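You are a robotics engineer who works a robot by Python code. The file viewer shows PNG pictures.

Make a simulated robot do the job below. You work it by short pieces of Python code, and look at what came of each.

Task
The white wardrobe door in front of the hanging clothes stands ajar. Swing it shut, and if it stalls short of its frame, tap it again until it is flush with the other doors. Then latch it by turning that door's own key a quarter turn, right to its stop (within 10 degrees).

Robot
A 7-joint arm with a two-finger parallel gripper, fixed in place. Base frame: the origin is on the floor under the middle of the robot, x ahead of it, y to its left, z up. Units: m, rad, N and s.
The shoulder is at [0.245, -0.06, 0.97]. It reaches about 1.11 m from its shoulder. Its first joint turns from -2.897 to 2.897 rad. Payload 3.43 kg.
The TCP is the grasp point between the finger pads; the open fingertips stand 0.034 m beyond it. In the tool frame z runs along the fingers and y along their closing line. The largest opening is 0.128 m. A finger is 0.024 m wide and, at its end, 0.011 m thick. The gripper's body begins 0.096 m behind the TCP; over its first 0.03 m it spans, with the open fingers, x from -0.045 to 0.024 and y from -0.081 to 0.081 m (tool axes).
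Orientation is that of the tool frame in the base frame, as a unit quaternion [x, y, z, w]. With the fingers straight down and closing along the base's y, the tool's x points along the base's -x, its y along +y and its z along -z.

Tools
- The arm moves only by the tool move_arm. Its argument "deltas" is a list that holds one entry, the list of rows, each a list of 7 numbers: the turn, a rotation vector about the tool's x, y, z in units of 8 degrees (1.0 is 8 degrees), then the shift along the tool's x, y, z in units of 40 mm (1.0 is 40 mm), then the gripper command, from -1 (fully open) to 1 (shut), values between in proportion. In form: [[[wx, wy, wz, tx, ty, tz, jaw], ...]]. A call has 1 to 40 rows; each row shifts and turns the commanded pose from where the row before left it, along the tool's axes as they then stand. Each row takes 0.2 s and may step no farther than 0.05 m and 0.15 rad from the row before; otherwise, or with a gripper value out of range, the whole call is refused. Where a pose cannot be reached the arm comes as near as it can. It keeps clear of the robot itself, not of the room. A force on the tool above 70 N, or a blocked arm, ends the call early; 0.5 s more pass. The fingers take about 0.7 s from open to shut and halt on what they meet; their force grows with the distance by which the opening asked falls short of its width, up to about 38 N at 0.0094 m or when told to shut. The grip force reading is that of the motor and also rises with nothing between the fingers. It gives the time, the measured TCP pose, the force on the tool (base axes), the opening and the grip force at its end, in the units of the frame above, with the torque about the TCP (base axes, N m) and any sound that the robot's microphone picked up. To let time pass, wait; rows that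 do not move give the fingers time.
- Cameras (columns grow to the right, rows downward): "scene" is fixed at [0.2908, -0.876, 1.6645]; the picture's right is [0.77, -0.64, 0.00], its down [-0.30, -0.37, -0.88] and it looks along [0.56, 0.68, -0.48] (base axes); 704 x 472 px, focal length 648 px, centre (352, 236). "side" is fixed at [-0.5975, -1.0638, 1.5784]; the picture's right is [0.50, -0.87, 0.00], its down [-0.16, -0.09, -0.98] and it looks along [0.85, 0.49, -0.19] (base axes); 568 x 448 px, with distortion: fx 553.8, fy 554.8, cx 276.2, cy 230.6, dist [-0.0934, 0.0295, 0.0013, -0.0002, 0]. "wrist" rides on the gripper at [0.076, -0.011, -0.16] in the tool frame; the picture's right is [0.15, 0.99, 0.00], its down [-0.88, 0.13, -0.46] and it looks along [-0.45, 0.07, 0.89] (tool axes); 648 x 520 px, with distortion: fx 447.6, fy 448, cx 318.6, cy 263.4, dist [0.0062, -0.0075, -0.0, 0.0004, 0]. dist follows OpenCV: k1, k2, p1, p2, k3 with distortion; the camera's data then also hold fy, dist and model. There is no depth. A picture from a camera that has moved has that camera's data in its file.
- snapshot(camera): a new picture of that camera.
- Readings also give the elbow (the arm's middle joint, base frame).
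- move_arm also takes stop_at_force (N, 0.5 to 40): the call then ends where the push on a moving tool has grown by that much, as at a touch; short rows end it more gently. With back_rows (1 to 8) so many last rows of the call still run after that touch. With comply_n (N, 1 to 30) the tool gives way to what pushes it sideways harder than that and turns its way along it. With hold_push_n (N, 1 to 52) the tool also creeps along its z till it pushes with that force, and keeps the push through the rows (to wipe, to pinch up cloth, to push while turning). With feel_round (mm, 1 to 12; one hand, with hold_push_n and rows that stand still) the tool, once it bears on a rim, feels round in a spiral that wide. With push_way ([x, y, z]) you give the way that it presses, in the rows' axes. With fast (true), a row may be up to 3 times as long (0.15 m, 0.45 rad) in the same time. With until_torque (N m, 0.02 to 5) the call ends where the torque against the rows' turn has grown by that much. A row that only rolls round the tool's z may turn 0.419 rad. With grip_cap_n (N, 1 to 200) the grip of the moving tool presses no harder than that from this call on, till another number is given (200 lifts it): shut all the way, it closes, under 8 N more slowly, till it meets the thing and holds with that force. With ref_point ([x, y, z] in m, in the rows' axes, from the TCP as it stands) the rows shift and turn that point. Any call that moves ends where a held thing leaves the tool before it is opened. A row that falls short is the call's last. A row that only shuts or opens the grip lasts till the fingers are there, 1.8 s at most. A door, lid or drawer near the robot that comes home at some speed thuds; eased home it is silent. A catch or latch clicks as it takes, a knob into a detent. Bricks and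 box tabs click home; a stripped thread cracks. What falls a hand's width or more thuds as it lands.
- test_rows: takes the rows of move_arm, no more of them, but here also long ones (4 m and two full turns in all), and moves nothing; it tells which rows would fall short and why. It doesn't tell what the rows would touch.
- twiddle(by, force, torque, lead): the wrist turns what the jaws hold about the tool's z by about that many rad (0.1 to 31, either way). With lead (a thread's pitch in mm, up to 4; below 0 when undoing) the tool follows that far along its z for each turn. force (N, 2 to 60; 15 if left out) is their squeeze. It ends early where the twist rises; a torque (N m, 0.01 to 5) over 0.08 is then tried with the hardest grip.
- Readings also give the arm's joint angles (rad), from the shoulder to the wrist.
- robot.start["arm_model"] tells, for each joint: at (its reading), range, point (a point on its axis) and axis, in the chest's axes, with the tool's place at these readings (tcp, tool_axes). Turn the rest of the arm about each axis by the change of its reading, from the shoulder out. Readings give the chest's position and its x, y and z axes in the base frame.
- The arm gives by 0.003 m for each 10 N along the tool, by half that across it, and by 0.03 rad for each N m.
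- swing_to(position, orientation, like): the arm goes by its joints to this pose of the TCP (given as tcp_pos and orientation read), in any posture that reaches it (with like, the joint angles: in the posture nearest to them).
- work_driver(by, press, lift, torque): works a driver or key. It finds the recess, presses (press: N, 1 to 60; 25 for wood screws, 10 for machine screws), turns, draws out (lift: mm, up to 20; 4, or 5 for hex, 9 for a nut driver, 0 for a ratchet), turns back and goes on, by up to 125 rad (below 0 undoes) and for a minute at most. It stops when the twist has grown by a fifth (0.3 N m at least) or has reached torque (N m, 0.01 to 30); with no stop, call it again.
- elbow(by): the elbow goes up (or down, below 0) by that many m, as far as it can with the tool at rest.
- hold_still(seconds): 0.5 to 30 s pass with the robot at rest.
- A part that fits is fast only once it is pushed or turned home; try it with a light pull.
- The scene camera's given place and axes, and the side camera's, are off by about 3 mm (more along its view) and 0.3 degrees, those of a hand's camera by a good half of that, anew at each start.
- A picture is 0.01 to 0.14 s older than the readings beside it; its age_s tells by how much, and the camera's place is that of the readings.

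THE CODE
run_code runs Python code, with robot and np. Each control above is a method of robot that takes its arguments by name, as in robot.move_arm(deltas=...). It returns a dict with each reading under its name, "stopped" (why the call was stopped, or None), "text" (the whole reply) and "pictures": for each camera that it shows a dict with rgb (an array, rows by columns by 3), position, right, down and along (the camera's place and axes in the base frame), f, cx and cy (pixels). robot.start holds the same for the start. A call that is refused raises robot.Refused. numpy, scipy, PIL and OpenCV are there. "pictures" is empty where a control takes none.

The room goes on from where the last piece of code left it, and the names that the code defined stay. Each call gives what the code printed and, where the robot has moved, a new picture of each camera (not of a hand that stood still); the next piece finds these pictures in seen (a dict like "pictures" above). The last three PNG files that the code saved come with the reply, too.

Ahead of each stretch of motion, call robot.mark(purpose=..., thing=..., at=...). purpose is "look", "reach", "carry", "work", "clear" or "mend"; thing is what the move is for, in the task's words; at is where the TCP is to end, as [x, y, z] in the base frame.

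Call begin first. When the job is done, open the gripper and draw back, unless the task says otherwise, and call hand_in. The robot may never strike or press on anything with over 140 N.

Request:
begin()

```text
The code runs in /workdir/runs/start0.
clock: 0.0
tcp_pos: [0.58, -0.051, 1.3322]
orientation: [0.0, 1.0, 0.001, 0.001]
wrist_force: [0.5, -0.5, 0.3]
wrist_torque: [0.0, -0.02, -0.02]
width: 0.128
gripper_force: 0.1
joint angles: [0.574, -0.239, 0.49, 1.456, 0.36, 1.904, -0.436]
elbow: [0.1946, -0.006, 1.4213]
chest position: [0.2578, 0.001, 0.9659]
chest axes: [[0.9999, 0.0, -0.0137], [0.0, 1.0, 0.0], [0.0137, 0.0, 0.9999]]
at 0 s; pictures: scene, wrist, side
```

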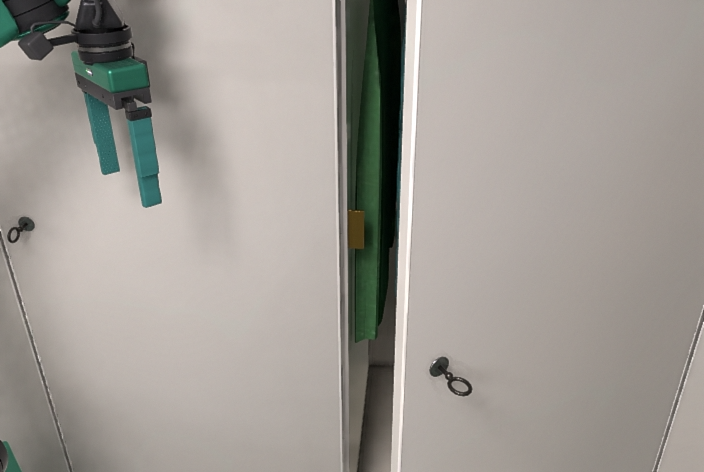

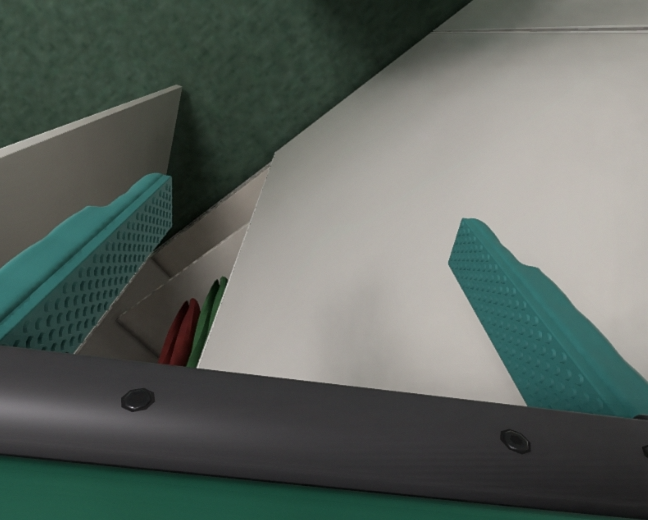

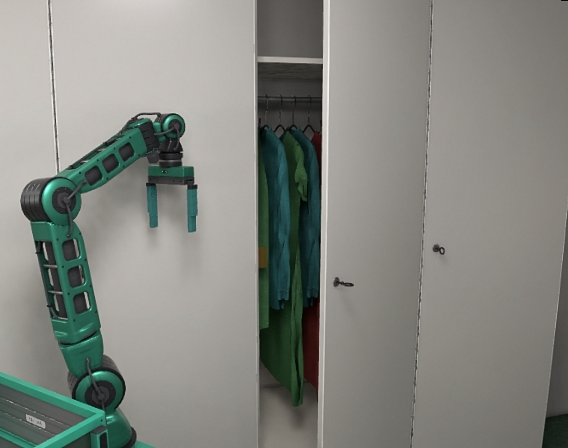

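```python
import numpy as np, cv2
from PIL import Image
S=robot.start
print(S.keys())
for k,v in S['pictures'].items():
    print(k,{a:(b if a!='rgb' else b.shape) for a,b in v.items()})
print(S['arm_model'])
print(S['text'])
for k,v in S['pictures'].items():
    Image.fromarray(v['rgb']).resize((v['rgb'].shape[1]*2,v['rgb'].shape[0]*2),Image.LANCZOS).save(f's_{k}.png')
```

```text
dict_keys(['stopped', 'text', 'clock', 'tcp_pos', 'orientation', 'wrist_force', 'wrist_torque', 'width', 'gripper_force', 'joint angles', 'elbow', 'chest position', 'chest axes', 'pictures', 'arm_model'])
scene {'position': array([ 0.2908, -0.876 ,  1.6645]), 'right': array([ 0.7698, -0.6382,  0.    ]), 'down': array([-0.3033, -0.3658, -0.8799]), 'along': array([ 0.5616,  0.6774, -0.4751]), 'f': 648.4, 'cx': 352.0, 'cy': 236.0, 'age_s': 0.063, 'rgb': (472, 704, 3)}
wrist {'position': array([ 0.5016, -0.0623,  1.4936]), 'right': array([-0.1461,  0.9893,  0.0022]), 'down': array([0.8795, 0.1289, 0.4581]), 'along': array([ 0.453 ,  0.0689, -0.8889]), 'f': 447.6, 'cx': 318.6, 'cy': 263.4, 'fy': 448.0, 'dist': array([ 0.0062, -0.0075, -0.    ,  0.0004,  0.    ]), 'model': 'radial', 'age_s': 0.033, 'rgb': (520, 648, 3)}
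side {'position': array([-0.5975, -1.0638,  1.5784]), 'right': array([ 0.5016, -0.8651,  0.    ]), 'down': array([-0.1612, -0.0935, -0.9825]), 'along': array([ 0.8499,  0.4928, -0.1864]), 'f': 553.8, 'cx': 276.2, 'cy': 230.6, 'fy': 554.8, 'dist': array([-0.0934,  0.0295,  0.0013, -0.0002,  0.    ]), 'model': 'radial', 'age_s': 0.08, 'rgb': (448, 568, 3)}
{'at': [0.57439, -0.23981, 0.48991, 1.45508, 0.35989, 1.9045, -0.43686], 'range': [[-2.86234, 2.86234], [-1.46608, 2.05949], [-2.56563, 2.56563], [0.03491, 2.56563], [-1.46608, 1.46608], [-2.00713, 2.00713], [-3.00197, 3.00197]], 'point': [[-0.0112, -0.06, -0.1465], [-0.0133, -0.06, 0.0035], [-0.0424, -0.0423, 0.1359], [-0.07, -0.0041, 0.4542], [0.2159, -0.0161, 0.5989], [0.2889, -0.0506, 0.6291], [0.2909, -0.0504, 0.5592]], 'axis': [[0.0137, 0.0, -0.9999], [0.5433, 0.8395, 0.0074], [-0.2127, 0.1291, 0.9686], [0.0973, 0.9891, -0.1104], [0.3235, -0.1364, -0.9364], [0.4225, 0.9062, 0.014], [0.0282, 0.0023, -0.9996]], 'slides': [False, False, False, False, False, False, False], 'tcp': [0.296, -0.05, 0.3782], 'tool_axes': [[-0.9996, -0.0004, -0.0282], [-0.0004, 1.0, 0.0023], [0.0282, 0.0023, -0.9996]]}
clock: 0.0
tcp_pos: [0.58, -0.051, 1.3322]
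orientation: [0.0, 1.0, 0.001, 0.001]
wrist_force: [0.5, -0.5, 0.3]
wrist_torque: [0.0, -0.02, -0.02]
width: 0.128
gripper_force: 0.1
joint angles: [0.574, -0.239, 0.49, 1.456, 0.36, 1.904, -0.436]
elbow: [0.1946, -0.006, 1.4213]
chest position: [0.2578, 0.001, 0.9659]
chest axes: [[0.9999, 0.0, -0.0137], [0.0, 1.0, 0.0], [0.0137, 0.0, 0.9999]]
at 0 s; pictures: s_scene.png, s_wrist.png, s_side.png
```

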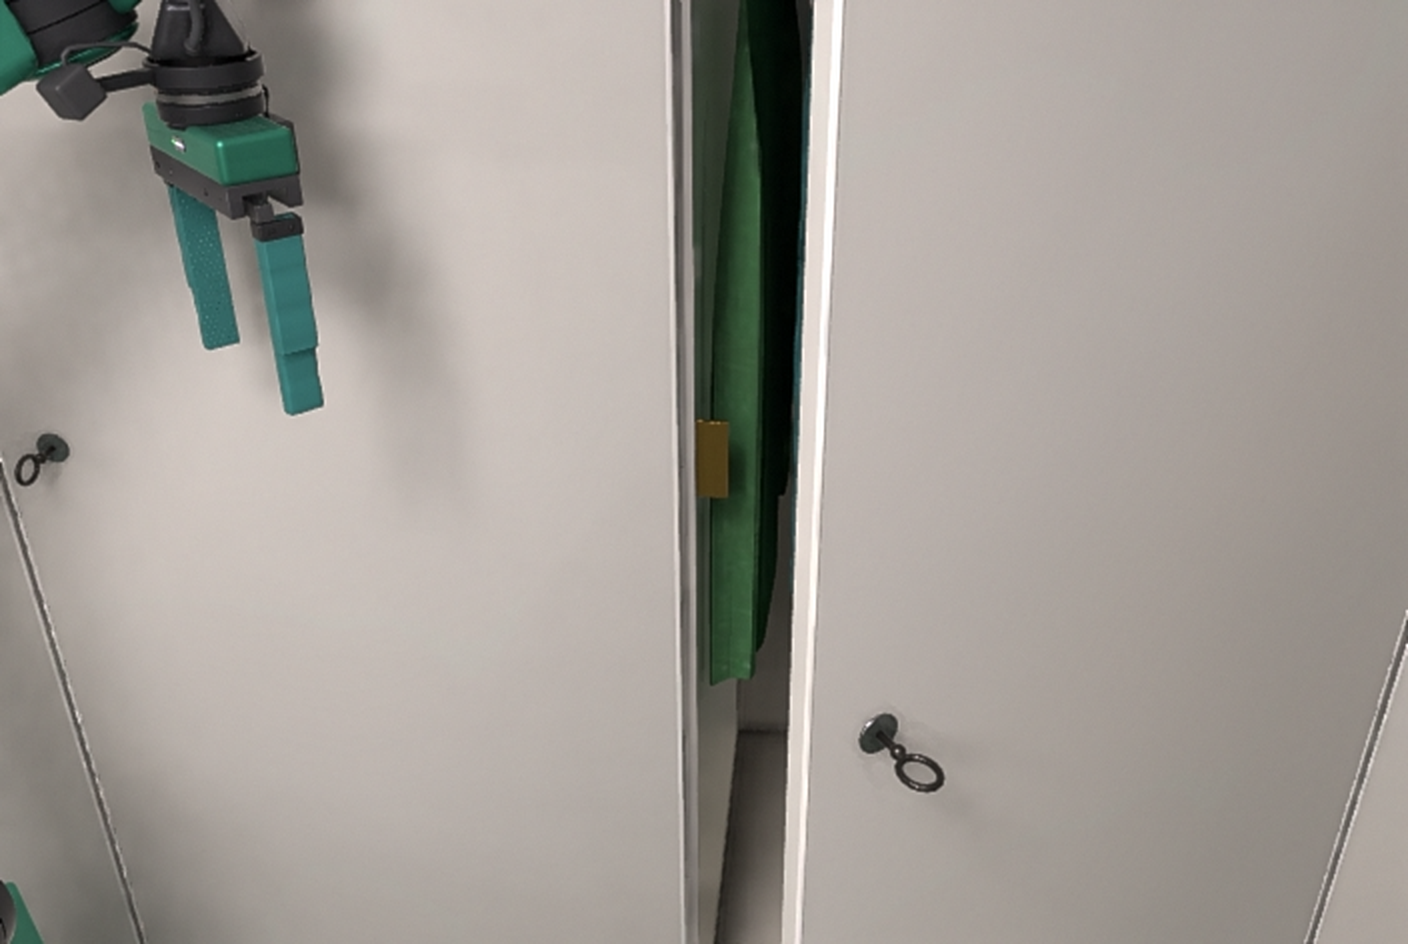

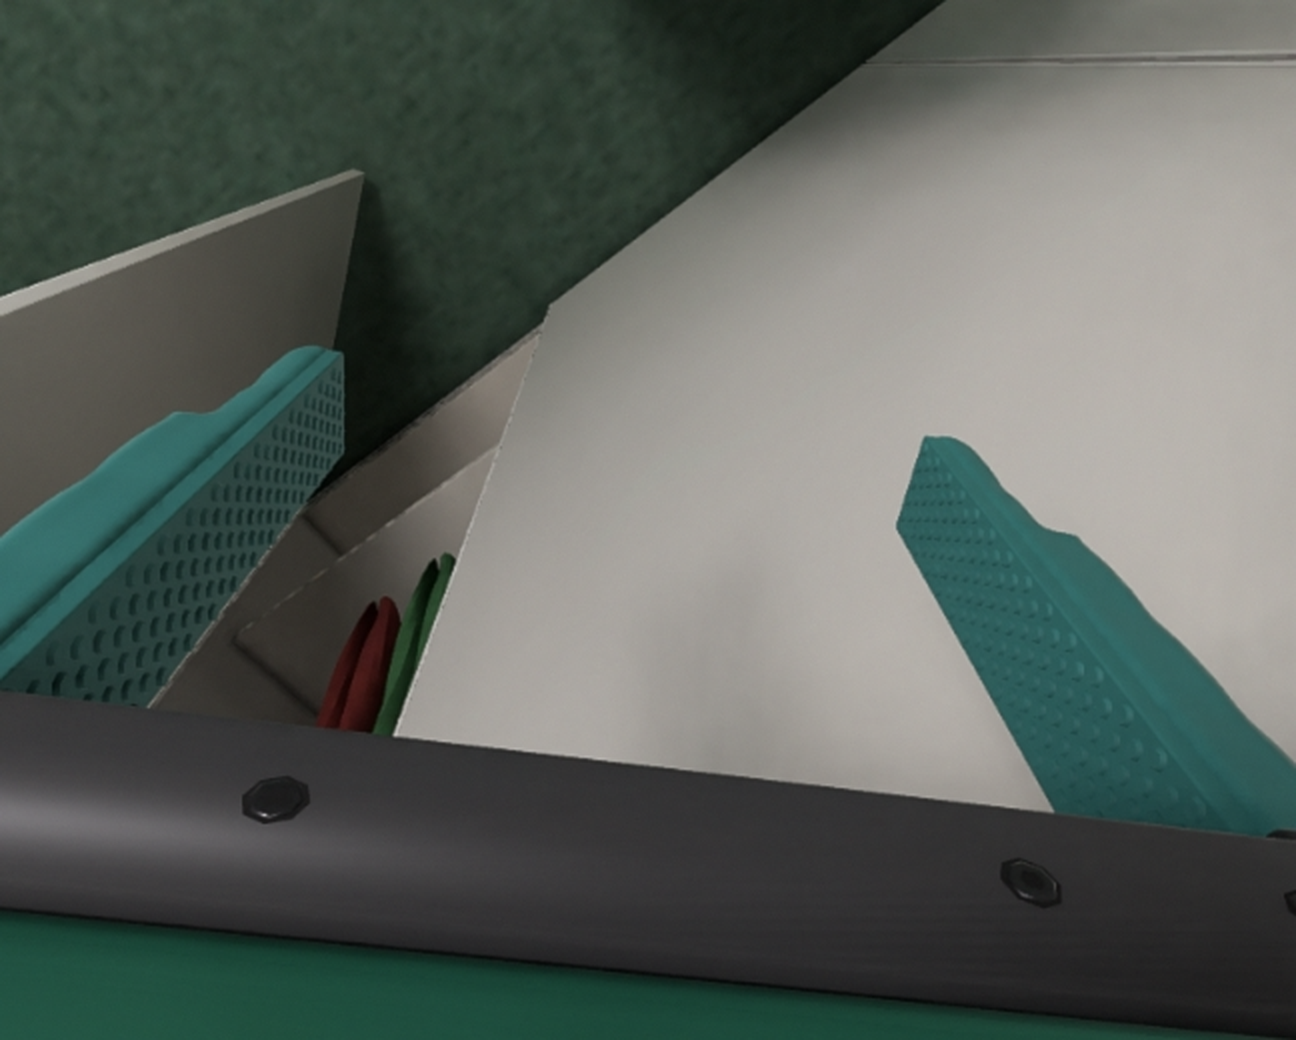

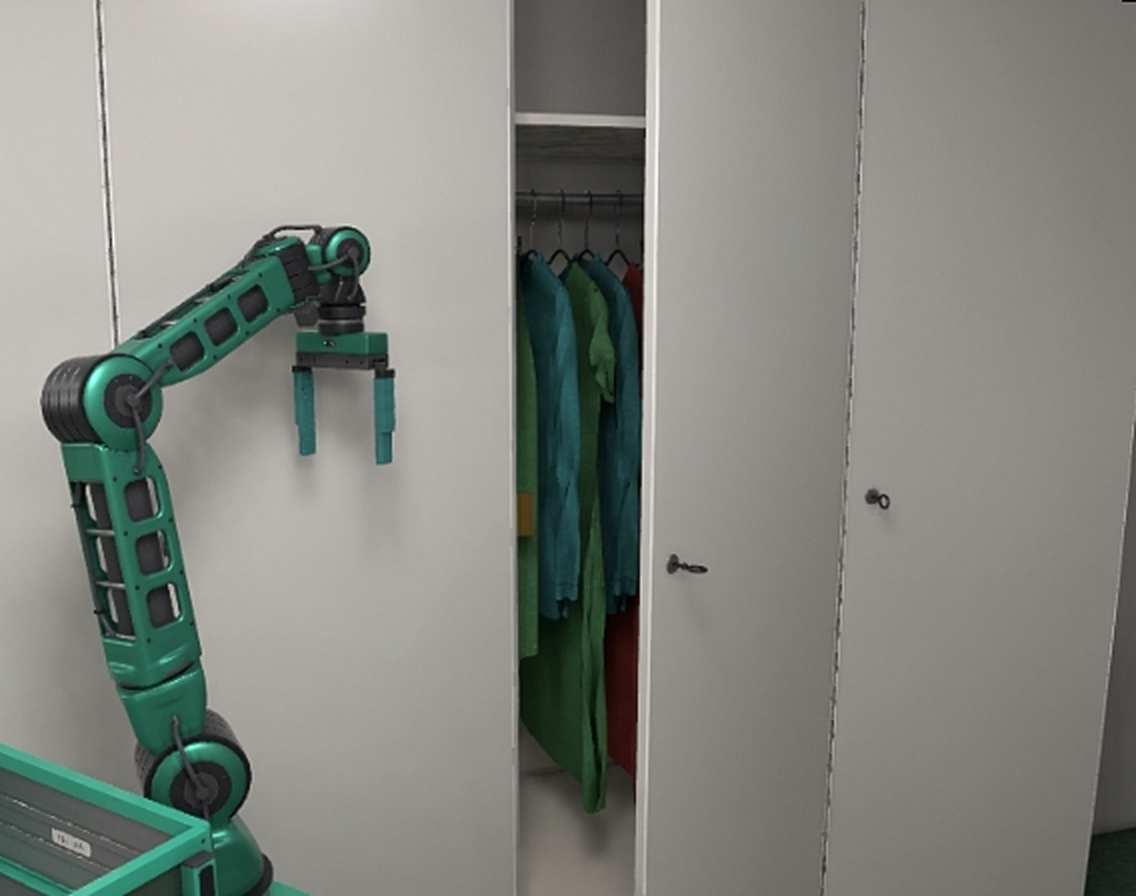

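```python
from scipy.spatial.transform import Rotation as Rot
P0=S['pictures']
def KD(c):
    K=np.array([[c['f'],0,c['cx']],[0,c.get('fy',c['f']),c['cy']],[0,0,1.]])
    return K,np.array(c.get('dist',np.zeros(5)),float)
def RC(c):
    R=np.array([c['right'],c['down'],c['along']],float)
    u,s,vt=np.linalg.svd(R); return u@vt
def ray(c,u,v):
    K,D=KD(c)
    p=cv2.undistortPoints(np.array([[[u,v]]],float),K,D)[0,0]
    d=RC(c).T@np.array([p[0],p[1],1.]); return np.array(c['position'],float),d/np.linalg.norm(d)
def proj(c,X):
    K,D=KD(c); X=np.atleast_2d(X)
    Xc=(RC(c)@(X-c['position']).T).T
    p,_=cv2.projectPoints(Xc,np.zeros(3),np.zeros(3),K,D); return p[:,0,:].squeeze()
def tri(*rays):
    A=np.zeros((3,3));b=np.zeros(3)
    for o,d in rays:
        M=np.eye(3)-np.outer(d,d);A+=M;b+=M@o
    X=np.linalg.solve(A,b)
    return X,[float(np.linalg.norm(np.cross(X-o,d))) for o,d in rays]
def hitz(r,z):
    o,d=r; return o+d*(z-o[2])/d[2]
def crop(c,u0,v0,u1,v1,s,name,grid=10,gain=1):
    im=c['rgb'][v0:v1,u0:u1]
    im=np.clip(im.astype(float)*gain,0,255).astype(np.uint8)
    im=cv2.resize(im,None,fx=s,fy=s,interpolation=cv2.INTER_CUBIC)
    for u in range((u0//grid+1)*grid,u1,grid):
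        x=int((u-u0+.5)*s); cv2.line(im,(x,0),(x,8),(255,0,0),1); cv2.putText(im,str(u),(x-12,20),0,0.35,(255,0,0),1)
    for v in range((v0//grid+1)*grid,v1,grid):
        y=int((v-v0+.5)*s); cv2.line(im,(0,y),(8,y),(255,0,0),1); cv2.putText(im,str(v),(10,y+4),0,0.35,(255,0,0),1)
    if name: Image.fromarray(im).save(name)
    return im
a=crop(P0['scene'],410,340,490,410,9,None)
b=crop(P0['side'],315,255,395,325,9,None)
Image.fromarray(np.hstack([a,b])).save('a.png')
a=crop(P0['scene'],0,195,80,265,9,None)
b=crop(P0['side'],410,215,490,285,9,None)
Image.fromarray(np.hstack([a,b])).save('b.png')
a=crop(P0['scene'],320,190,400,260,9,None)
b=crop(P0['side'],230,220,310,290,9,None)
Image.fromarray(np.hstack([a,b])).save('c.png')
```

```text
at 0 s; pictures: a.png, b.png, c.png
```

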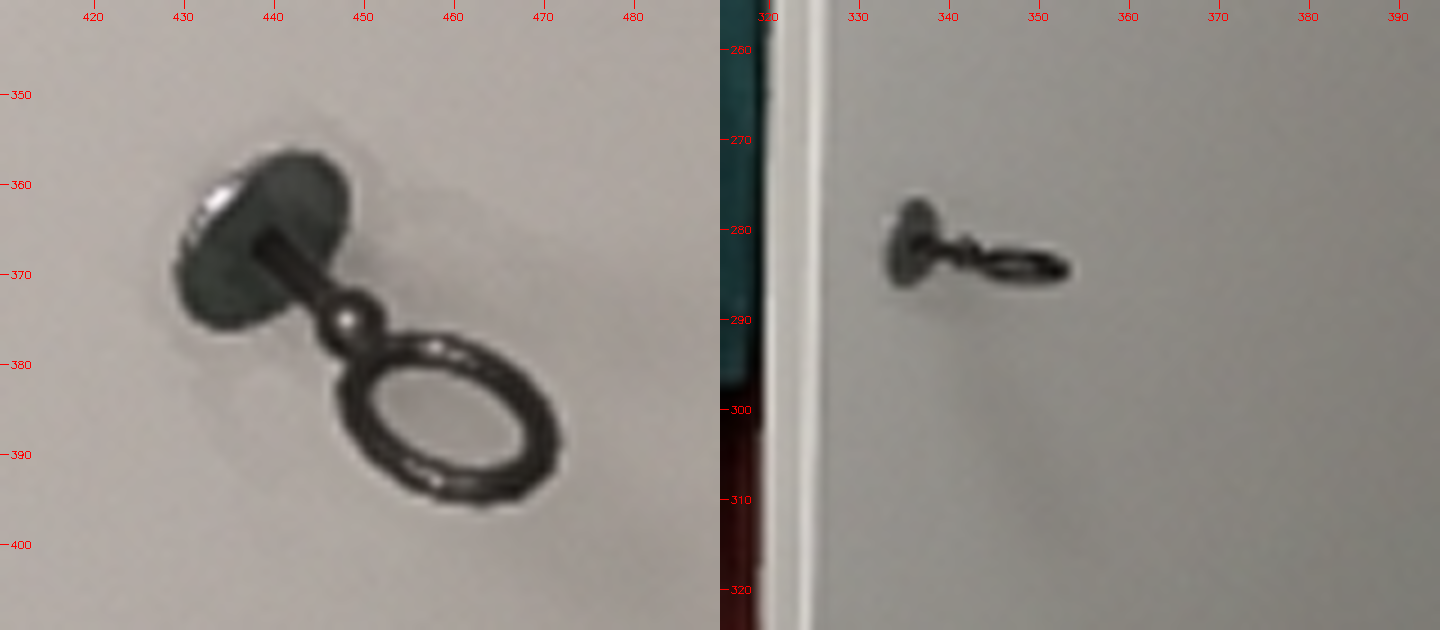

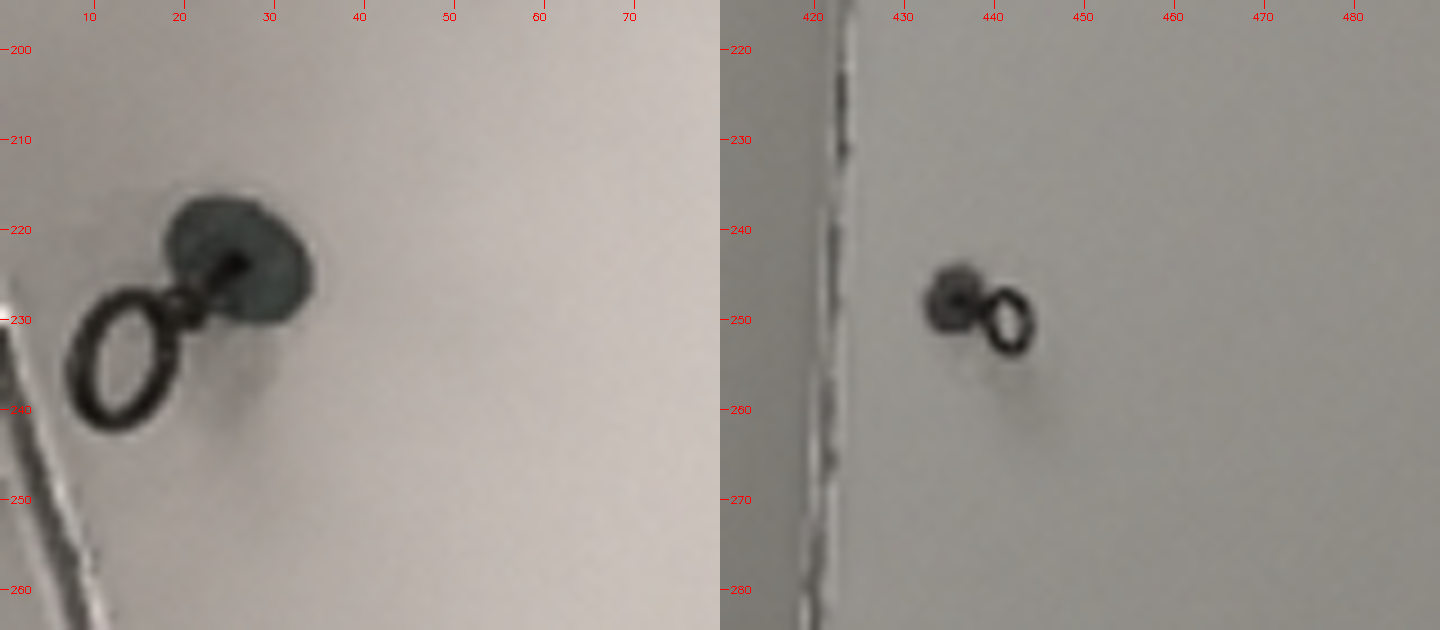

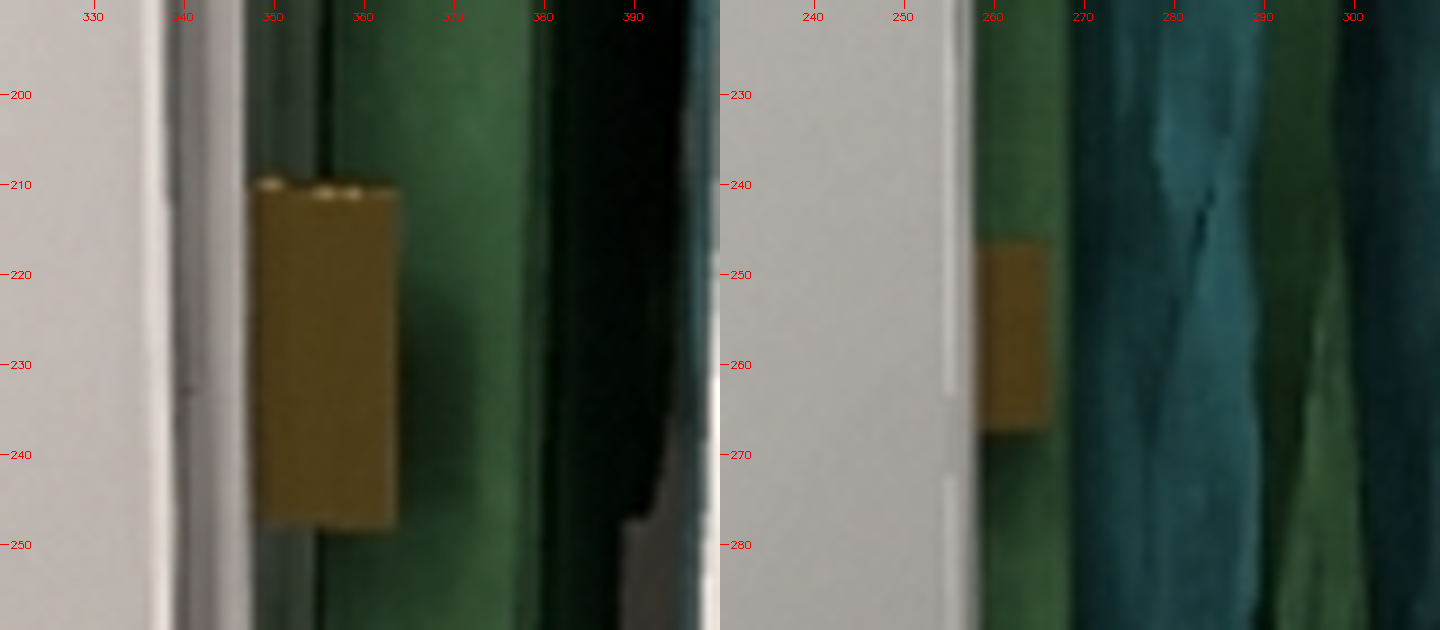

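```python
sc,sd,wr=P0['scene'],P0['side'],P0['wrist']
def T2(a,b): 
    X,e=tri(ray(sc,*a),ray(sd,*b)); return X.round(4),np.round(e,4)
print('rose',T2((439.2,366.5),(336.2,281.6)))
print('ball',T2((448.5,375.5),(342,282.6)))
print('ring',T2((459.5,386),(348,284.1)))
print('strike TR',T2((363.7,210.8),(266.3,246.3)))
print('strike BR',T2((363.7,248.3),(266.3,267.4)))
# floor points in wrist
for n,p in dict(doorcornerouter=(178.5,85),doorcornerinner=(182,86.5),leftdoorBR=(275,152),leftseam=(433,31),floor2=(472,0),plinth1=(270,162),plinth2=(175,238)).items():
    print(n,[hitz(ray(wr,*p),z).round(3) for z in (0,0.02,0.06)])
# vertical edges: plan intersection
def plan(c,u,v):
    o,d=ray(c,u,v); return o[:2],d[:2]/np.linalg.norm(d[:2])
def inter(a,b):
    t=np.linalg.solve(np.array([a[1],-b[1]]).T,b[0]-a[0]); return a[0]+t[0]*a[1]
for c,n,vs in ((sc,'scene',(20,150,300,320,450)),(sd,'side',(20,100,200,300,420))):
    g=c['rgb'].astype(float).mean(2)
    for v in vs:
        row=g[v-2:v+3].mean(0); d=np.gradient(row)
        idx=[(i,int(d[i])) for i in range(1,len(d)-1) if abs(d[i])>5 and abs(d[i])>=abs(d[i-1]) and abs(d[i])>abs(d[i+1])]
        print(n,v,idx)
```

```text
rose (array([ 0.7641, -0.4682,  1.1539]), array([0.0019, 0.0019]))
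ball (array([ 0.7596, -0.4875,  1.155 ]), array([0.0019, 0.0019]))
ring (array([ 0.7567, -0.507 ,  1.1541]), array([0.0024, 0.0024]))
strike TR (array([ 0.9232, -0.1441,  1.1893]), array([0.0005, 0.0005]))
strike BR (array([ 0.9245, -0.1433,  1.1174]), array([0.0002, 0.0002]))
doorcornerouter [array([ 0.709, -0.469,  0.   ]), array([ 0.706, -0.464,  0.02 ]), array([ 0.701, -0.453,  0.06 ])]
doorcornerinner [array([ 0.712, -0.458,  0.   ]), array([ 0.709, -0.453,  0.02 ]), array([ 0.703, -0.442,  0.06 ])]
leftdoorBR [array([ 0.872, -0.151,  0.   ]), array([ 0.867, -0.15 ,  0.02 ]), array([ 0.857, -0.147,  0.06 ])]
leftseam [array([0.449, 0.275, 0.   ]), array([0.449, 0.271, 0.02 ]), array([0.451, 0.262, 0.06 ])]
floor2 [array([0.355, 0.366, 0.   ]), array([0.357, 0.36 , 0.02 ]), array([0.361, 0.348, 0.06 ])]
plinth1 [array([ 0.907, -0.164,  0.   ]), array([ 0.902, -0.163,  0.02 ]), array([ 0.891, -0.16 ,  0.06 ])]
plinth2 [array([ 1.236, -0.48 ,  0.   ]), array([ 1.226, -0.474,  0.02 ]), array([ 1.206, -0.463,  0.06 ])]
scene 20 [(14, -18), (17, 7), (65, 23), (69, 8), (76, -43), (83, -5), (92, 6), (94, 7), (98, -10), (100, -9), (104, 6), (120, 19), (332, 18), (335, -67), (340, 28), (345, -45), (368, -14), (374, -10), (399, 13), (406, 81), (415, 16), (420, -46)]
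scene 150 [(97, -40), (116, 35), (132, -16), (137, -8), (155, 45), (334, 16), (337, -61), (342, 24), (347, -47), (350, -7), (352, 6), (356, -11), (363, 6), (369, 6), (379, -20), (398, 28), (401, 90), (410, 18), (414, -43)]
scene 300 [(18, -37), (21, 46), (337, 19), (340, -58), (342, 8), (344, 25), (348, -52), (352, 9), (354, -21), (356, 12), (376, -21), (378, -8), (385, 18), (396, 89), (404, 17), (407, -40)]
scene 320 [(24, -37), (27, 32), (29, -9), (337, 20), (340, -54), (344, 19), (348, -47), (352, 8), (354, -18), (356, 10), (375, -19), (378, -11), (381, 18), (395, 88), (403, 17), (406, -38), (698, 25), (700, -43)]
scene 450 [(6, 12), (11, 19), (63, -18), (66, 23), (342, -37), (346, 6), (348, -12), (359, -25), (363, 5), (373, 5), (391, 43), (398, 18), (400, -31), (660, -34), (662, 42)]
side 20 [(46, 6), (49, -56), (51, 57), (252, 6), (254, -27), (257, -23), (323, 64), (327, 12), (329, -28), (432, 31)]
side 100 [(53, -58), (253, 22), (255, -47), (257, -40), (266, 5), (280, -11), (282, 10), (294, -13), (296, 10), (309, -6), (311, 6), (322, 89), (329, -34), (429, 20)]
side 200 [(20, -57), (23, -13), (25, 19), (28, -18), (30, 21), (33, -15), (35, 14), (38, -30), (41, 35), (46, -6), (49, -5), (51, -24), (57, 12), (61, -7), (63, 10), (69, -13), (76, 15), (81, 43), (147, -20), (157, 25), (187, -25), (197, 46), (258, -45), (268, -15), (280, 14), (289, -18), (300, -21), (302, 11), (306, -10), (308, 9), (311, 10), (321, 82), (325, 17), (327, -31), (422, 7), (425, 17)]
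side 300 [(46, -30), (54, 45), (56, -34), (61, -5), (64, 17), (73, -17), (75, 8), (85, 65), (88, -62), (92, -5), (95, 55), (258, -38), (268, -19), (280, -9), (285, 7), (288, -10), (291, 20), (294, -9), (296, 9), (302, -12), (307, -5), (311, 5), (313, -6), (319, 90), (323, 12), (325, -28), (420, 33), (559, -28)]
side 420 [(19, 6), (21, -7), (26, 23), (29, 6), (32, 16), (36, -12), (39, -8), (44, -14), (84, 6), (86, 5), (91, -5), (100, -12), (102, 13), (107, 12), (114, -8), (123, 6), (127, 15), (258, -19), (317, 33), (321, 15), (323, -28), (411, -12), (413, 20), (545, -49)]
at 0 s; pictures: none, as the robot has not moved
```

```python
def edge(sp,dp):
    out=[]
    for a in sp:
        out.append([inter(plan(sc,*a),plan(sd,*b)) for b in dp])
    o=np.array(out).reshape(-1,2); return o.mean(0).round(4),o.std(0).round(4)
print('left door right edge',edge([(335,20),(337,150),(340,300)],[(254,20),(255,100)]))
print('open door outer edge',edge([(420,20),(414,150),(407,300),(400,450)],[(329,20),(327,200),(325,300),(323,420)]))
print('open door inner edge',edge([(406,20),(401,150),(396,300),(391,450)],[(323,20),(321,200),(319,300),(317,420)]))
print('hinge seam',edge([(700.5,320),(661,450)],[(431,20),(428,100),(424,200),(419,300),(412,420)]))
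print('left seam',edge([(19.5,300),(25.5,320),(64.5,450)],[(50,20),(54,100)]))
print('left key',hitz(ray(sc,26,223.5),1.154),hitz(ray(sc,13,234.5),1.154))
print('right key',hitz(ray(sd,435.8,247.8),1.154),hitz(ray(sd,441.5,250.3),1.154))
Image.fromarray(crop(sc,600,280,704,472,5,None,20)).save('a.png')
Image.fromarray(crop(wr,120,0,480,380,3,None,20,1.3)).save('b.png')
```

```text
left door right edge (array([ 0.8788, -0.1311]), array([0.0036, 0.0029]))
open door outer edge (array([ 0.719 , -0.4547]), array([0.0016, 0.0014]))
open door inner edge (array([ 0.7198, -0.4365]), array([0.0022, 0.0013]))
hinge seam (array([ 1.5713, -0.4846]), array([0.0334, 0.0093]))
left seam (array([0.4541, 0.2739]), array([0.0011, 0.0014]))
left key [0.49178185 0.2441521  1.154     ] [0.46323404 0.21592097 1.154     ]
right key [ 1.34024708 -0.59703781  1.154     ] [ 1.30983332 -0.62477114  1.154     ]
at 0 s; pictures: a.png, b.png
```

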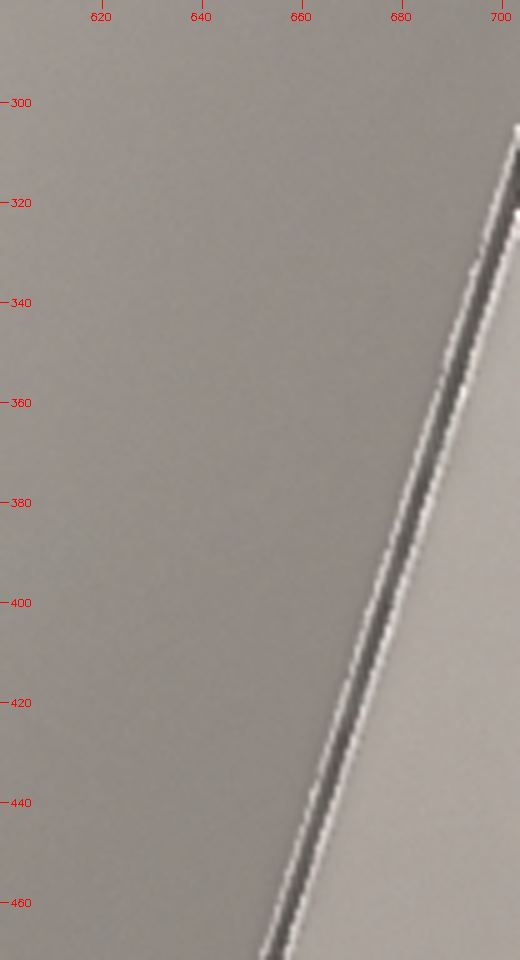

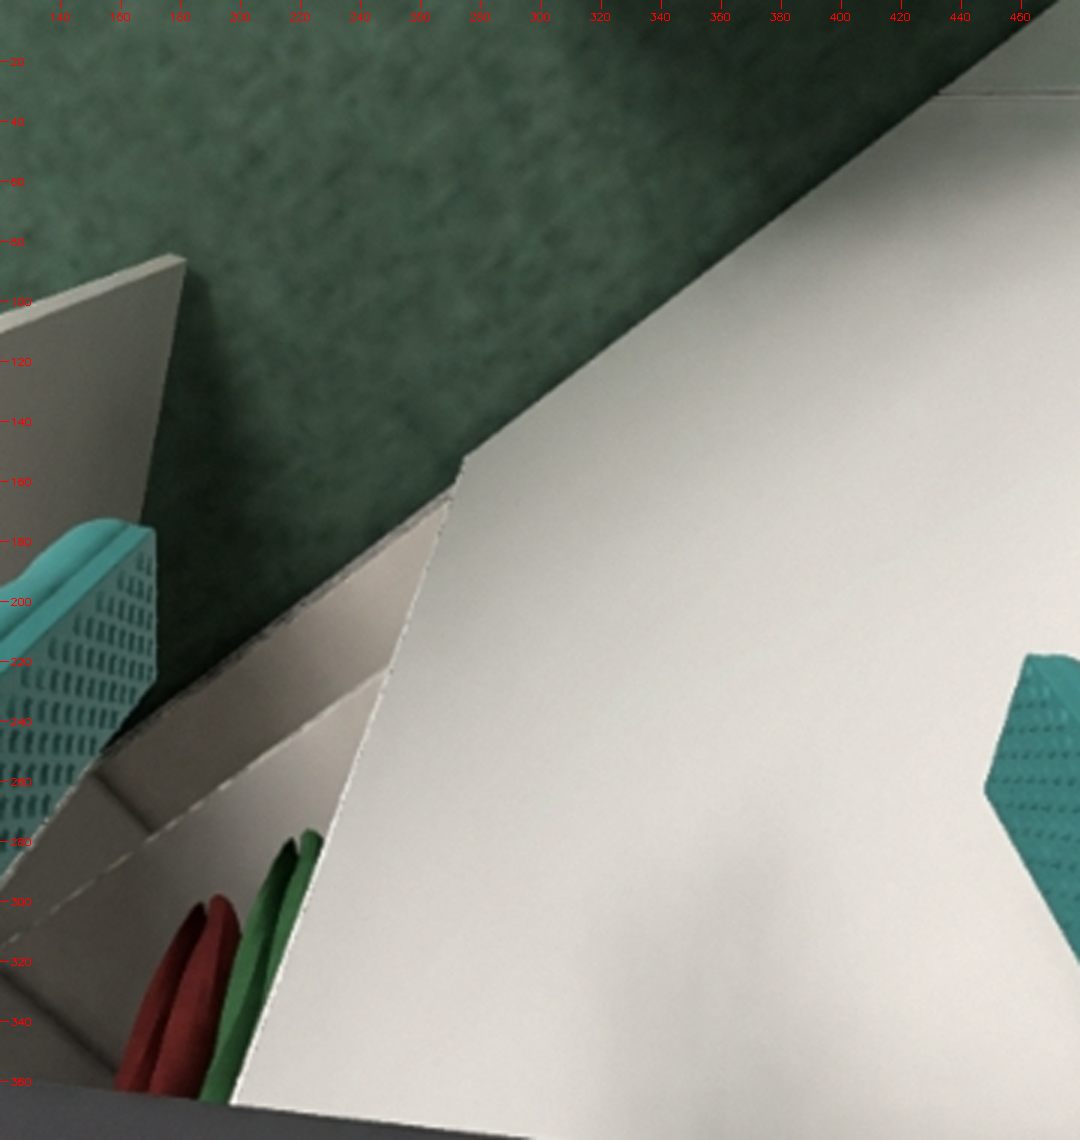

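```python
from scipy.spatial.transform import Slerp, RotationSpline
from scipy.interpolate import CubicSpline, PchipInterpolator
from scipy.optimize import least_squares
def pose(r): return np.array(r['tcp_pos'],float),Rot.from_quat(r['orientation'])
def toolR(az,el=0,roll=0):
    az,el,roll=np.radians([az,el,roll])
    z=np.array([np.cos(az)*np.cos(el),np.sin(az)*np.cos(el),np.sin(el)])
    x=np.array([-np.sin(az),np.cos(az),0]); y=np.cross(z,x)
    return Rot.from_matrix(np.array([x,y,z]).T)*Rot.from_rotvec([0,0,roll])
def jaw(w): return float(np.clip(1-2*w/0.128,-1,1))
def rows_from(p,R,poses,jaws):
    rows=[]
    if np.isscalar(jaws): jaws=[jaws]*len(poses)
    for (q,Q),j in zip(poses,jaws):
        w=(R.inv()*Q).as_rotvec(); t=R.inv().apply(q-p)
        rows.append([*(w/np.radians(8)),*(t/0.04),j]); p,R=q,Q
    return [[float(x) for x in r] for r in rows]
def steps(rows):
    a=np.array(rows); return (np.linalg.norm(a[:,3:6],axis=1)*0.04).round(3),(np.linalg.norm(a[:,:3],axis=1)*np.radians(8)).round(3)
p0,R0=pose(S)
camT=R0.inv().apply(wr['position']-p0); camR=RC(wr)@R0.as_matrix()
print(camT,camR)
def camat(p,R):
    M=camR@R.as_matrix().T
    return dict(position=p+R.apply(camT),right=M[0],down=M[1],along=M[2],f=wr['f'],fy=wr['fy'],cx=wr['cx'],cy=wr['cy'],dist=wr['dist'])
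tongue=np.array([0.770,-0.436,1.154])
for pm in ([0.58,-0.28,1.24],[0.58,-0.33,1.22],[0.56,-0.36,1.21]):
  for az,el,ro in ((0,-45,-45),(10,-40,-40),(20,-40,-30),(0,-30,-30),(10,-30,-30),(20,-30,-20),(30,-40,-20)):
    c=camat(np.array(pm),toolR(az,el,ro))
    d=c['position']-tongue
    print(pm,az,el,ro,proj(c,tongue).round(),'graze',np.degrees(np.arcsin(d@[.18,.98,0]/np.linalg.norm(d))).round(),'rot',np.degrees((R0.inv()*toolR(az,el,ro)).magnitude()).round(),np.degrees((toolR(52).inv()*toolR(az,el,ro)).magnitude()).round())
```

```text
[ 0.07807702 -0.01097702 -0.16157875] [[ 1.46112768e-01  9.89267806e-01 -5.16535421e-04]
 [-8.80400355e-01  1.29795115e-01 -4.56123276e-01]
 [-4.51161029e-01  6.71001924e-02  8.89916451e-01]]
[0.58, -0.28, 1.24] 0 -45 -45 [232. 309.] graze 18.0 rot 63.0 68.0
[0.58, -0.28, 1.24] 10 -40 -40 [191. 319.] graze 15.0 rot 63.0 60.0
[0.58, -0.28, 1.24] 20 -40 -30 [181. 358.] graze 13.0 rot 63.0 52.0
[0.58, -0.28, 1.24] 0 -30 -30 [233. 286.] graze 20.0 rot 83.0 60.0
[0.58, -0.28, 1.24] 10 -30 -30 [196. 315.] graze 16.0 rot 76.0 53.0
[0.58, -0.28, 1.24] 20 -30 -20 [192. 363.] graze 14.0 rot 76.0 44.0
[0.58, -0.28, 1.24] 30 -40 -20 [177. 402.] graze 11.0 rot 63.0 46.0
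[0.58, -0.33, 1.22] 0 -45 -45 [281. 300.] graze 13.0 rot 63.0 68.0
[0.58, -0.33, 1.22] 10 -40 -40 [245. 306.] graze 9.0 rot 63.0 60.0
[0.58, -0.33, 1.22] 20 -40 -30 [236. 339.] graze 7.0 rot 63.0 52.0
[0.58, -0.33, 1.22] 0 -30 -30 [278. 265.] graze 14.0 rot 83.0 60.0
[0.58, -0.33, 1.22] 10 -30 -30 [245. 292.] graze 10.0 rot 76.0 53.0
[0.58, -0.33, 1.22] 20 -30 -20 [242. 333.] graze 7.0 rot 76.0 44.0
[0.58, -0.33, 1.22] 30 -40 -20 [233. 376.] graze 4.0 rot 63.0 46.0
[0.56, -0.36, 1.21] 0 -45 -45 [322. 295.] graze 8.0 rot 63.0 68.0
[0.56, -0.36, 1.21] 10 -40 -40 [286. 299.] graze 4.0 rot 63.0 60.0
[0.56, -0.36, 1.21] 20 -40 -30 [277. 328.] graze 2.0 rot 63.0 52.0
[0.56, -0.36, 1.21] 0 -30 -30 [315. 247.] graze 10.0 rot 83.0 60.0
[0.56, -0.36, 1.21] 10 -30 -30 [283. 276.] graze 5.0 rot 76.0 53.0
[0.56, -0.36, 1.21] 20 -30 -20 [278. 312.] graze 2.0 rot 76.0 44.0
[0.56, -0.36, 1.21] 30 -40 -20 [274. 361.] graze -1.0 rot 63.0 46.0
at 0 s; pictures: none, as the robot has not moved
```

```python
def ease(n,k=0.5):
    t=np.arange(1,n+1)/n; return (1-k)*t+k*(3*t**2-2*t**3)
def seg(pa,Ra,pb,Rb,n,k=0.5):
    sl=Slerp([0,1],Rot.concatenate([Ra,Rb])); return [(pa+(pb-pa)*s,sl(s)) for s in ease(n,k)]
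pm,Rm=np.array([0.58,-0.33,1.22]),toolR(10,-35,-35)
leg1=seg(p0,R0,pm,Rm,11)
r1=rows_from(p0,R0,leg1,-1); print(steps(r1))
way=[(pm,Rm),(np.array([0.61,-0.48,1.165]),toolR(35,-10,-10)),(np.array([0.70,-0.535,1.154]),toolR(52)),(np.array([0.743,-0.495,1.154]),toolR(52)),(np.array([0.80,-0.34,1.154]),toolR(48)),(np.array([0.888,-0.20,1.154]),toolR(45)),(np.array([0.868,-0.22,1.154]),toolR(45))]
for ro in (95,-95):
    rr=rows_from(p0,R0,way+[(way[-1][0],toolR(45,0,ro))],-1)
    print(robot.test_rows(deltas=[rr])['text'])
AM=S['arm_model']; CH=np.array(S['chest axes']).T; CP=np.array(S['chest position'])
def fk(q):
    Rr=np.eye(3);t=np.zeros(3);pts=[]
    for i in range(7):
        a=np.array(AM['axis'][i]);a=a/np.linalg.norm(a);p=np.array(AM['point'][i])
        pts.append(CP+CH@(Rr@p+t))
        Ri=Rot.from_rotvec(a*(q[i]-AM['at'][i])).as_matrix()
        t=t+Rr@(p-Ri@p);Rr=Rr@Ri
    return CP+CH@(Rr@np.array(AM['tcp'])+t),Rot.from_matrix(CH@Rr@np.array(AM['tool_axes']).T),np.array(pts)
lo,hi=np.array(AM['range']).T
def ik(p,R,q0):
    def f(q):
        a,b,_=fk(q); return np.r_[(a-p)*100,(R.inv()*b).as_rotvec()*30,(q-q0)*0.1]
    r=least_squares(f,np.clip(q0,lo+1e-3,hi-1e-3),bounds=(lo,hi)); return r.x,np.linalg.norm(r.fun[:6])
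q=np.array(S['joint angles']); pa,Ra=p0,R0
for pb,Rb in way:
    for p,R in seg(pa,Ra,pb,Rb,5,0): q,e=ik(p,R,q)
    print(pb,q.round(2),round(e,3),fk(q)[2][3].round(2),fk(q)[2][5].round(2)); pa,Ra=pb,Rb
```

```text
(array([0.017, 0.023, 0.028, 0.031, 0.033, 0.034, 0.033, 0.031, 0.028,
       0.023, 0.017]), array([0.07 , 0.094, 0.114, 0.127, 0.135, 0.138, 0.135, 0.127, 0.114,
       0.094, 0.07 ]))
would fall short: row 1 (row 1: joint 5 at its end (1 is at the shoulder); short by 0.219 m and 0.89 rad; another posture of the arm reaches the last pose)
would fall short: row 1 (row 1: joint 5 at its end (1 is at the shoulder); short by 0.219 m and 0.89 rad; another posture of the arm reaches the last pose)
[ 0.58 -0.33  1.22] [-0.85 -1.04 -0.7   2.04  0.74  0.73  0.03] 0.0 [ 0.01 -0.36  1.23] [ 0.38 -0.37  1.36]
[ 0.61  -0.48   1.165] [-1.12 -1.45 -1.01  1.67  0.61  0.99 -0.13] 0.0 [ 0.08 -0.48  1.04] [ 0.41 -0.62  1.21]
[ 0.7   -0.535  1.154] [-1.47 -1.43 -1.2   1.14  0.56  1.41 -0.17] 0.0 [ 0.24 -0.51  1.05] [ 0.55 -0.73  1.15]
[ 0.743 -0.495  1.154] [-1.52 -1.46 -1.15  1.22  0.57  1.28 -0.14] 0.0 [ 0.26 -0.51  1.03] [ 0.59 -0.69  1.15]
[ 0.8   -0.34   1.154] [-1.49 -1.47 -1.22  1.68  0.19  0.8   0.21] 0.0 [ 0.25 -0.51  1.03] [ 0.63 -0.53  1.15]
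[ 0.888 -0.2    1.154] [-1.69 -1.42 -1.24  1.82  0.18  0.41  0.24] 0.0 [ 0.34 -0.5   1.05] [ 0.71 -0.38  1.15]
[ 0.868 -0.22   1.154] [-1.64 -1.43 -1.23  1.83  0.18  0.45  0.25] 0.0 [ 0.32 -0.5   1.05] [ 0.69 -0.4   1.15]
at 0 s; pictures: scene, wrist, side
```

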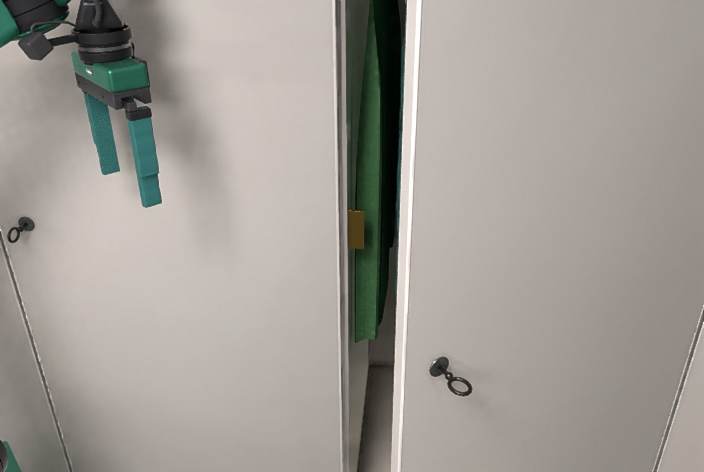

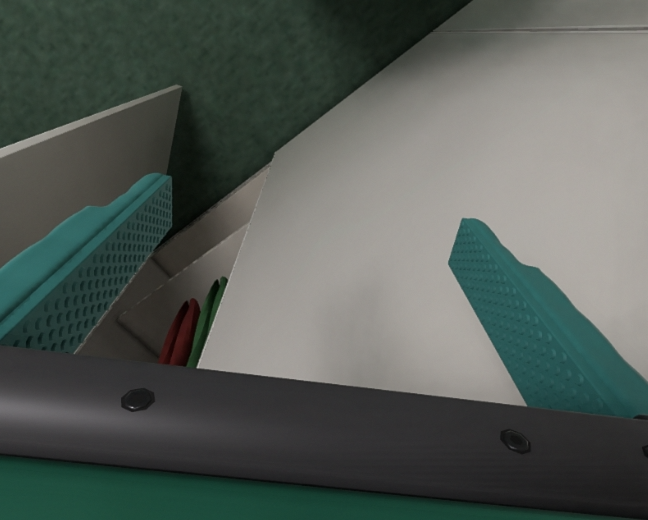

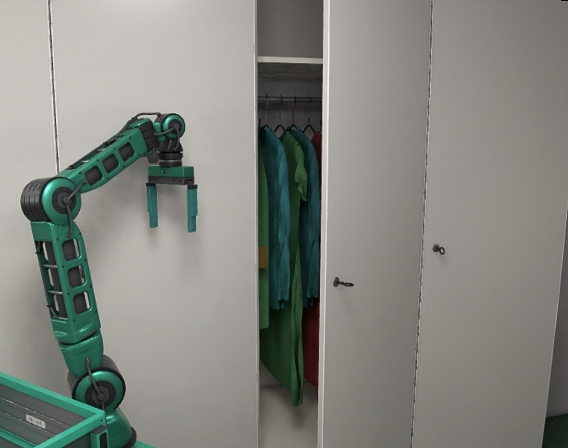

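```python
print(robot.test_rows(deltas=[r1])['text'])
q0=np.array(S['joint angles'])
rng=np.random.default_rng(0)
def sols(p,R,n=60):
    out=[]
    for i in range(n):
        qs=lo+(hi-lo)*rng.random(7)
        q,e=ik(p,R,qs)
        if e<0.05: out.append(q)
    return out
for pb,Rb in (way[0],way[2],way[-1]):
    ss=sols(pb,Rb); print('pose',pb)
    ss.sort(key=lambda q:q[0])
    for q in ss:
        m=np.minimum(q-lo,hi-q).min()
        if m>0.05: print(q.round(2),'margin',round(m,2),'elbow',fk(q)[2][3].round(2),'dq',np.linalg.norm(q-q0).round(2))
```

```text
every row is in reach
pose [ 0.58 -0.33  1.22]
[-0.99 -1.13 -0.6   2.02  0.99  0.68 -0.03] margin 0.33 elbow [ 0.05 -0.4   1.19] dq 2.61
[-0.87 -1.06 -0.69  2.04  0.77  0.72  0.02] margin 0.41 elbow [ 0.02 -0.37  1.22] dq 2.5
[-0.79 -1.01 -0.74  2.04  0.63  0.74  0.06] margin 0.46 elbow [ 0.01 -0.34  1.24] dq 2.44
[-0.55 -0.81 -0.88  2.06  0.15  0.78  0.19] margin 0.51 elbow [-0.01 -0.25  1.3 ] dq 2.36
[-0.42 -0.7  -0.95  2.06 -0.11  0.78  0.27] margin 0.51 elbow [ 0.01 -0.2   1.33] dq 2.37
[-0.21 -0.51 -1.02  2.05 -0.51  0.75  0.38] margin 0.52 elbow [ 0.05 -0.14  1.38] dq 2.47
[ 0.01 -0.34 -1.02  2.03 -0.84  0.71  0.47] margin 0.53 elbow [ 0.11 -0.09  1.41] dq 2.57
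[ 0.6  -0.15 -0.7   2.   -1.21  0.63  0.55] margin 0.26 elbow [ 0.2  -0.06  1.42] dq 2.6
[ 0.83 -0.13 -0.51  2.   -1.27  0.62  0.56] margin 0.2 elbow [ 0.21 -0.06  1.43] dq 2.59
[ 0.84 -0.13 -0.5   2.   -1.27  0.61  0.57] margin 0.19 elbow [ 0.21 -0.06  1.43] dq 2.59
[ 0.91 -0.12 -0.44  2.   -1.29  0.61  0.57] margin 0.18 elbow [ 0.22 -0.06  1.43] dq 2.59
[ 1.06 -0.11 -0.32  2.   -1.32  0.6   0.57] margin 0.15 elbow [ 0.23 -0.05  1.43] dq 2.59
[ 1.1  -0.11 -0.28  1.99 -1.32  0.6   0.57] margin 0.14 elbow [ 0.23 -0.05  1.43] dq 2.6
[ 1.65 -0.11  0.2   1.99 -1.42  0.57  0.59] margin 0.05 elbow [ 0.25 -0.05  1.43] dq 2.74
[ 2.76  0.67  2.18  2.05 -0.18  0.77  0.29] margin 0.11 elbow [ 0.01 -0.19  1.34] dq 3.3
pose [ 0.7   -0.535  1.154]
[-1.53 -1.41 -1.56  1.02 -1.02  1.43  1.12] margin 0.06 elbow [ 0.27 -0.51  1.04] dq 3.84
[ 1.55  1.43  1.59  0.91 -1.26  1.47  1.36] margin 0.21 elbow [ 0.29 -0.51  1.03] dq 3.35
[ 1.61  1.41  1.58  1.01 -1.04  1.43  1.13] margin 0.43 elbow [ 0.27 -0.51  1.04] dq 3.14
[ 1.68  1.41  1.66  1.13 -0.57  1.41  0.73] margin 0.59 elbow [ 0.24 -0.51  1.05] dq 2.81
[ 1.69  1.43  1.92  1.15  0.45  1.41 -0.08] margin 0.59 elbow [ 0.23 -0.51  1.05] dq 2.56
[ 1.69  1.41  1.69  1.15 -0.48  1.41  0.65] margin 0.59 elbow [ 0.23 -0.51  1.05] dq 2.76
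[ 1.7   1.42  1.73  1.17 -0.31  1.41  0.52] margin 0.59 elbow [ 0.23 -0.51  1.04] dq 2.69
[ 1.7   1.42  1.74  1.17 -0.26  1.41  0.48] margin 0.59 elbow [ 0.23 -0.51  1.04] dq 2.67
[ 1.7   1.43  1.77  1.18 -0.14  1.41  0.39] margin 0.59 elbow [ 0.22 -0.51  1.04] dq 2.63
[ 1.71  1.43  1.8   1.18 -0.04  1.41  0.31] margin 0.59 elbow [ 0.22 -0.51  1.04] dq 2.61
pose [ 0.868 -0.22   1.154]
[-1.85 -0.7  -2.35  1.76 -1.13  0.24  0.76] margin 0.21 elbow [ 0.36 -0.35  1.3 ] dq 4.54
[-1.7  -0.83 -2.04  1.79 -0.88  0.33  0.67] margin 0.52 elbow [ 0.33 -0.4   1.26] dq 4.16
[-1.63 -0.96 -1.82  1.81 -0.64  0.39  0.58] margin 0.5 elbow [ 0.31 -0.44  1.22] dq 3.89
[-1.61 -1.   -1.76  1.82 -0.57  0.4   0.55] margin 0.46 elbow [ 0.3  -0.45  1.21] dq 3.83
[-1.61 -1.03 -1.73  1.82 -0.53  0.41  0.53] margin 0.44 elbow [ 0.3  -0.45  1.2 ] dq 3.79
[-1.59 -1.22 -1.49  1.83 -0.2   0.45  0.4 ] margin 0.25 elbow [ 0.3  -0.48  1.13] dq 3.59
[-1.59 -1.19 -1.52  1.83 -0.25  0.44  0.42] margin 0.27 elbow [ 0.3  -0.48  1.14] dq 3.61
[ 1.06  0.61  0.4   1.73 -1.38  0.13  0.82] margin 0.09 elbow [ 0.4  -0.31  1.32] dq 2.97
[ 1.14  0.63  0.53  1.74 -1.31  0.17  0.81] margin 0.16 elbow [ 0.39 -0.32  1.32] dq 2.92
[ 1.16  0.63  0.55  1.74 -1.29  0.17  0.8 ] margin 0.17 elbow [ 0.38 -0.32  1.32] dq 2.91
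[ 1.24  0.67  0.7   1.75 -1.2   0.21  0.78] margin 0.27 elbow [ 0.37 -0.34  1.31] dq 2.86
[ 1.28  1.75  2.39  1.8   0.83  0.34 -0.01] margin 0.18 elbow [ 0.4  -0.49  0.92] dq 3.32
[1.46 1.53 2.03 1.83 0.37 0.43 0.17] margin 0.53 elbow [ 0.33 -0.51  1.01] dq 2.99
[1.49 1.47 1.95 1.83 0.25 0.44 0.22] margin 0.59 elbow [ 0.32 -0.51  1.03] dq 2.93
[1.53 1.34 1.8  1.84 0.02 0.45 0.31] margin 0.71 elbow [ 0.3  -0.5   1.08] dq 2.84
[1.53 1.34 1.8  1.84 0.02 0.45 0.31] margin 0.72 elbow [ 0.3  -0.5   1.08] dq 2.84
[ 1.54  1.04  1.43  1.82 -0.5   0.42  0.52] margin 0.74 elbow [ 0.3  -0.45  1.19] dq 2.73
[ 1.54  1.28  1.73  1.84 -0.09  0.45  0.36] margin 0.73 elbow [ 0.3  -0.49  1.11] dq 2.8
[ 1.54  1.25  1.7   1.84 -0.14  0.45  0.38] margin 0.73 elbow [ 0.3  -0.49  1.12] dq 2.79
[ 1.55  1.21  1.65  1.83 -0.21  0.45  0.41] margin 0.73 elbow [ 0.3  -0.48  1.13] dq 2.77
at 0 s; pictures: scene, wrist, side
```

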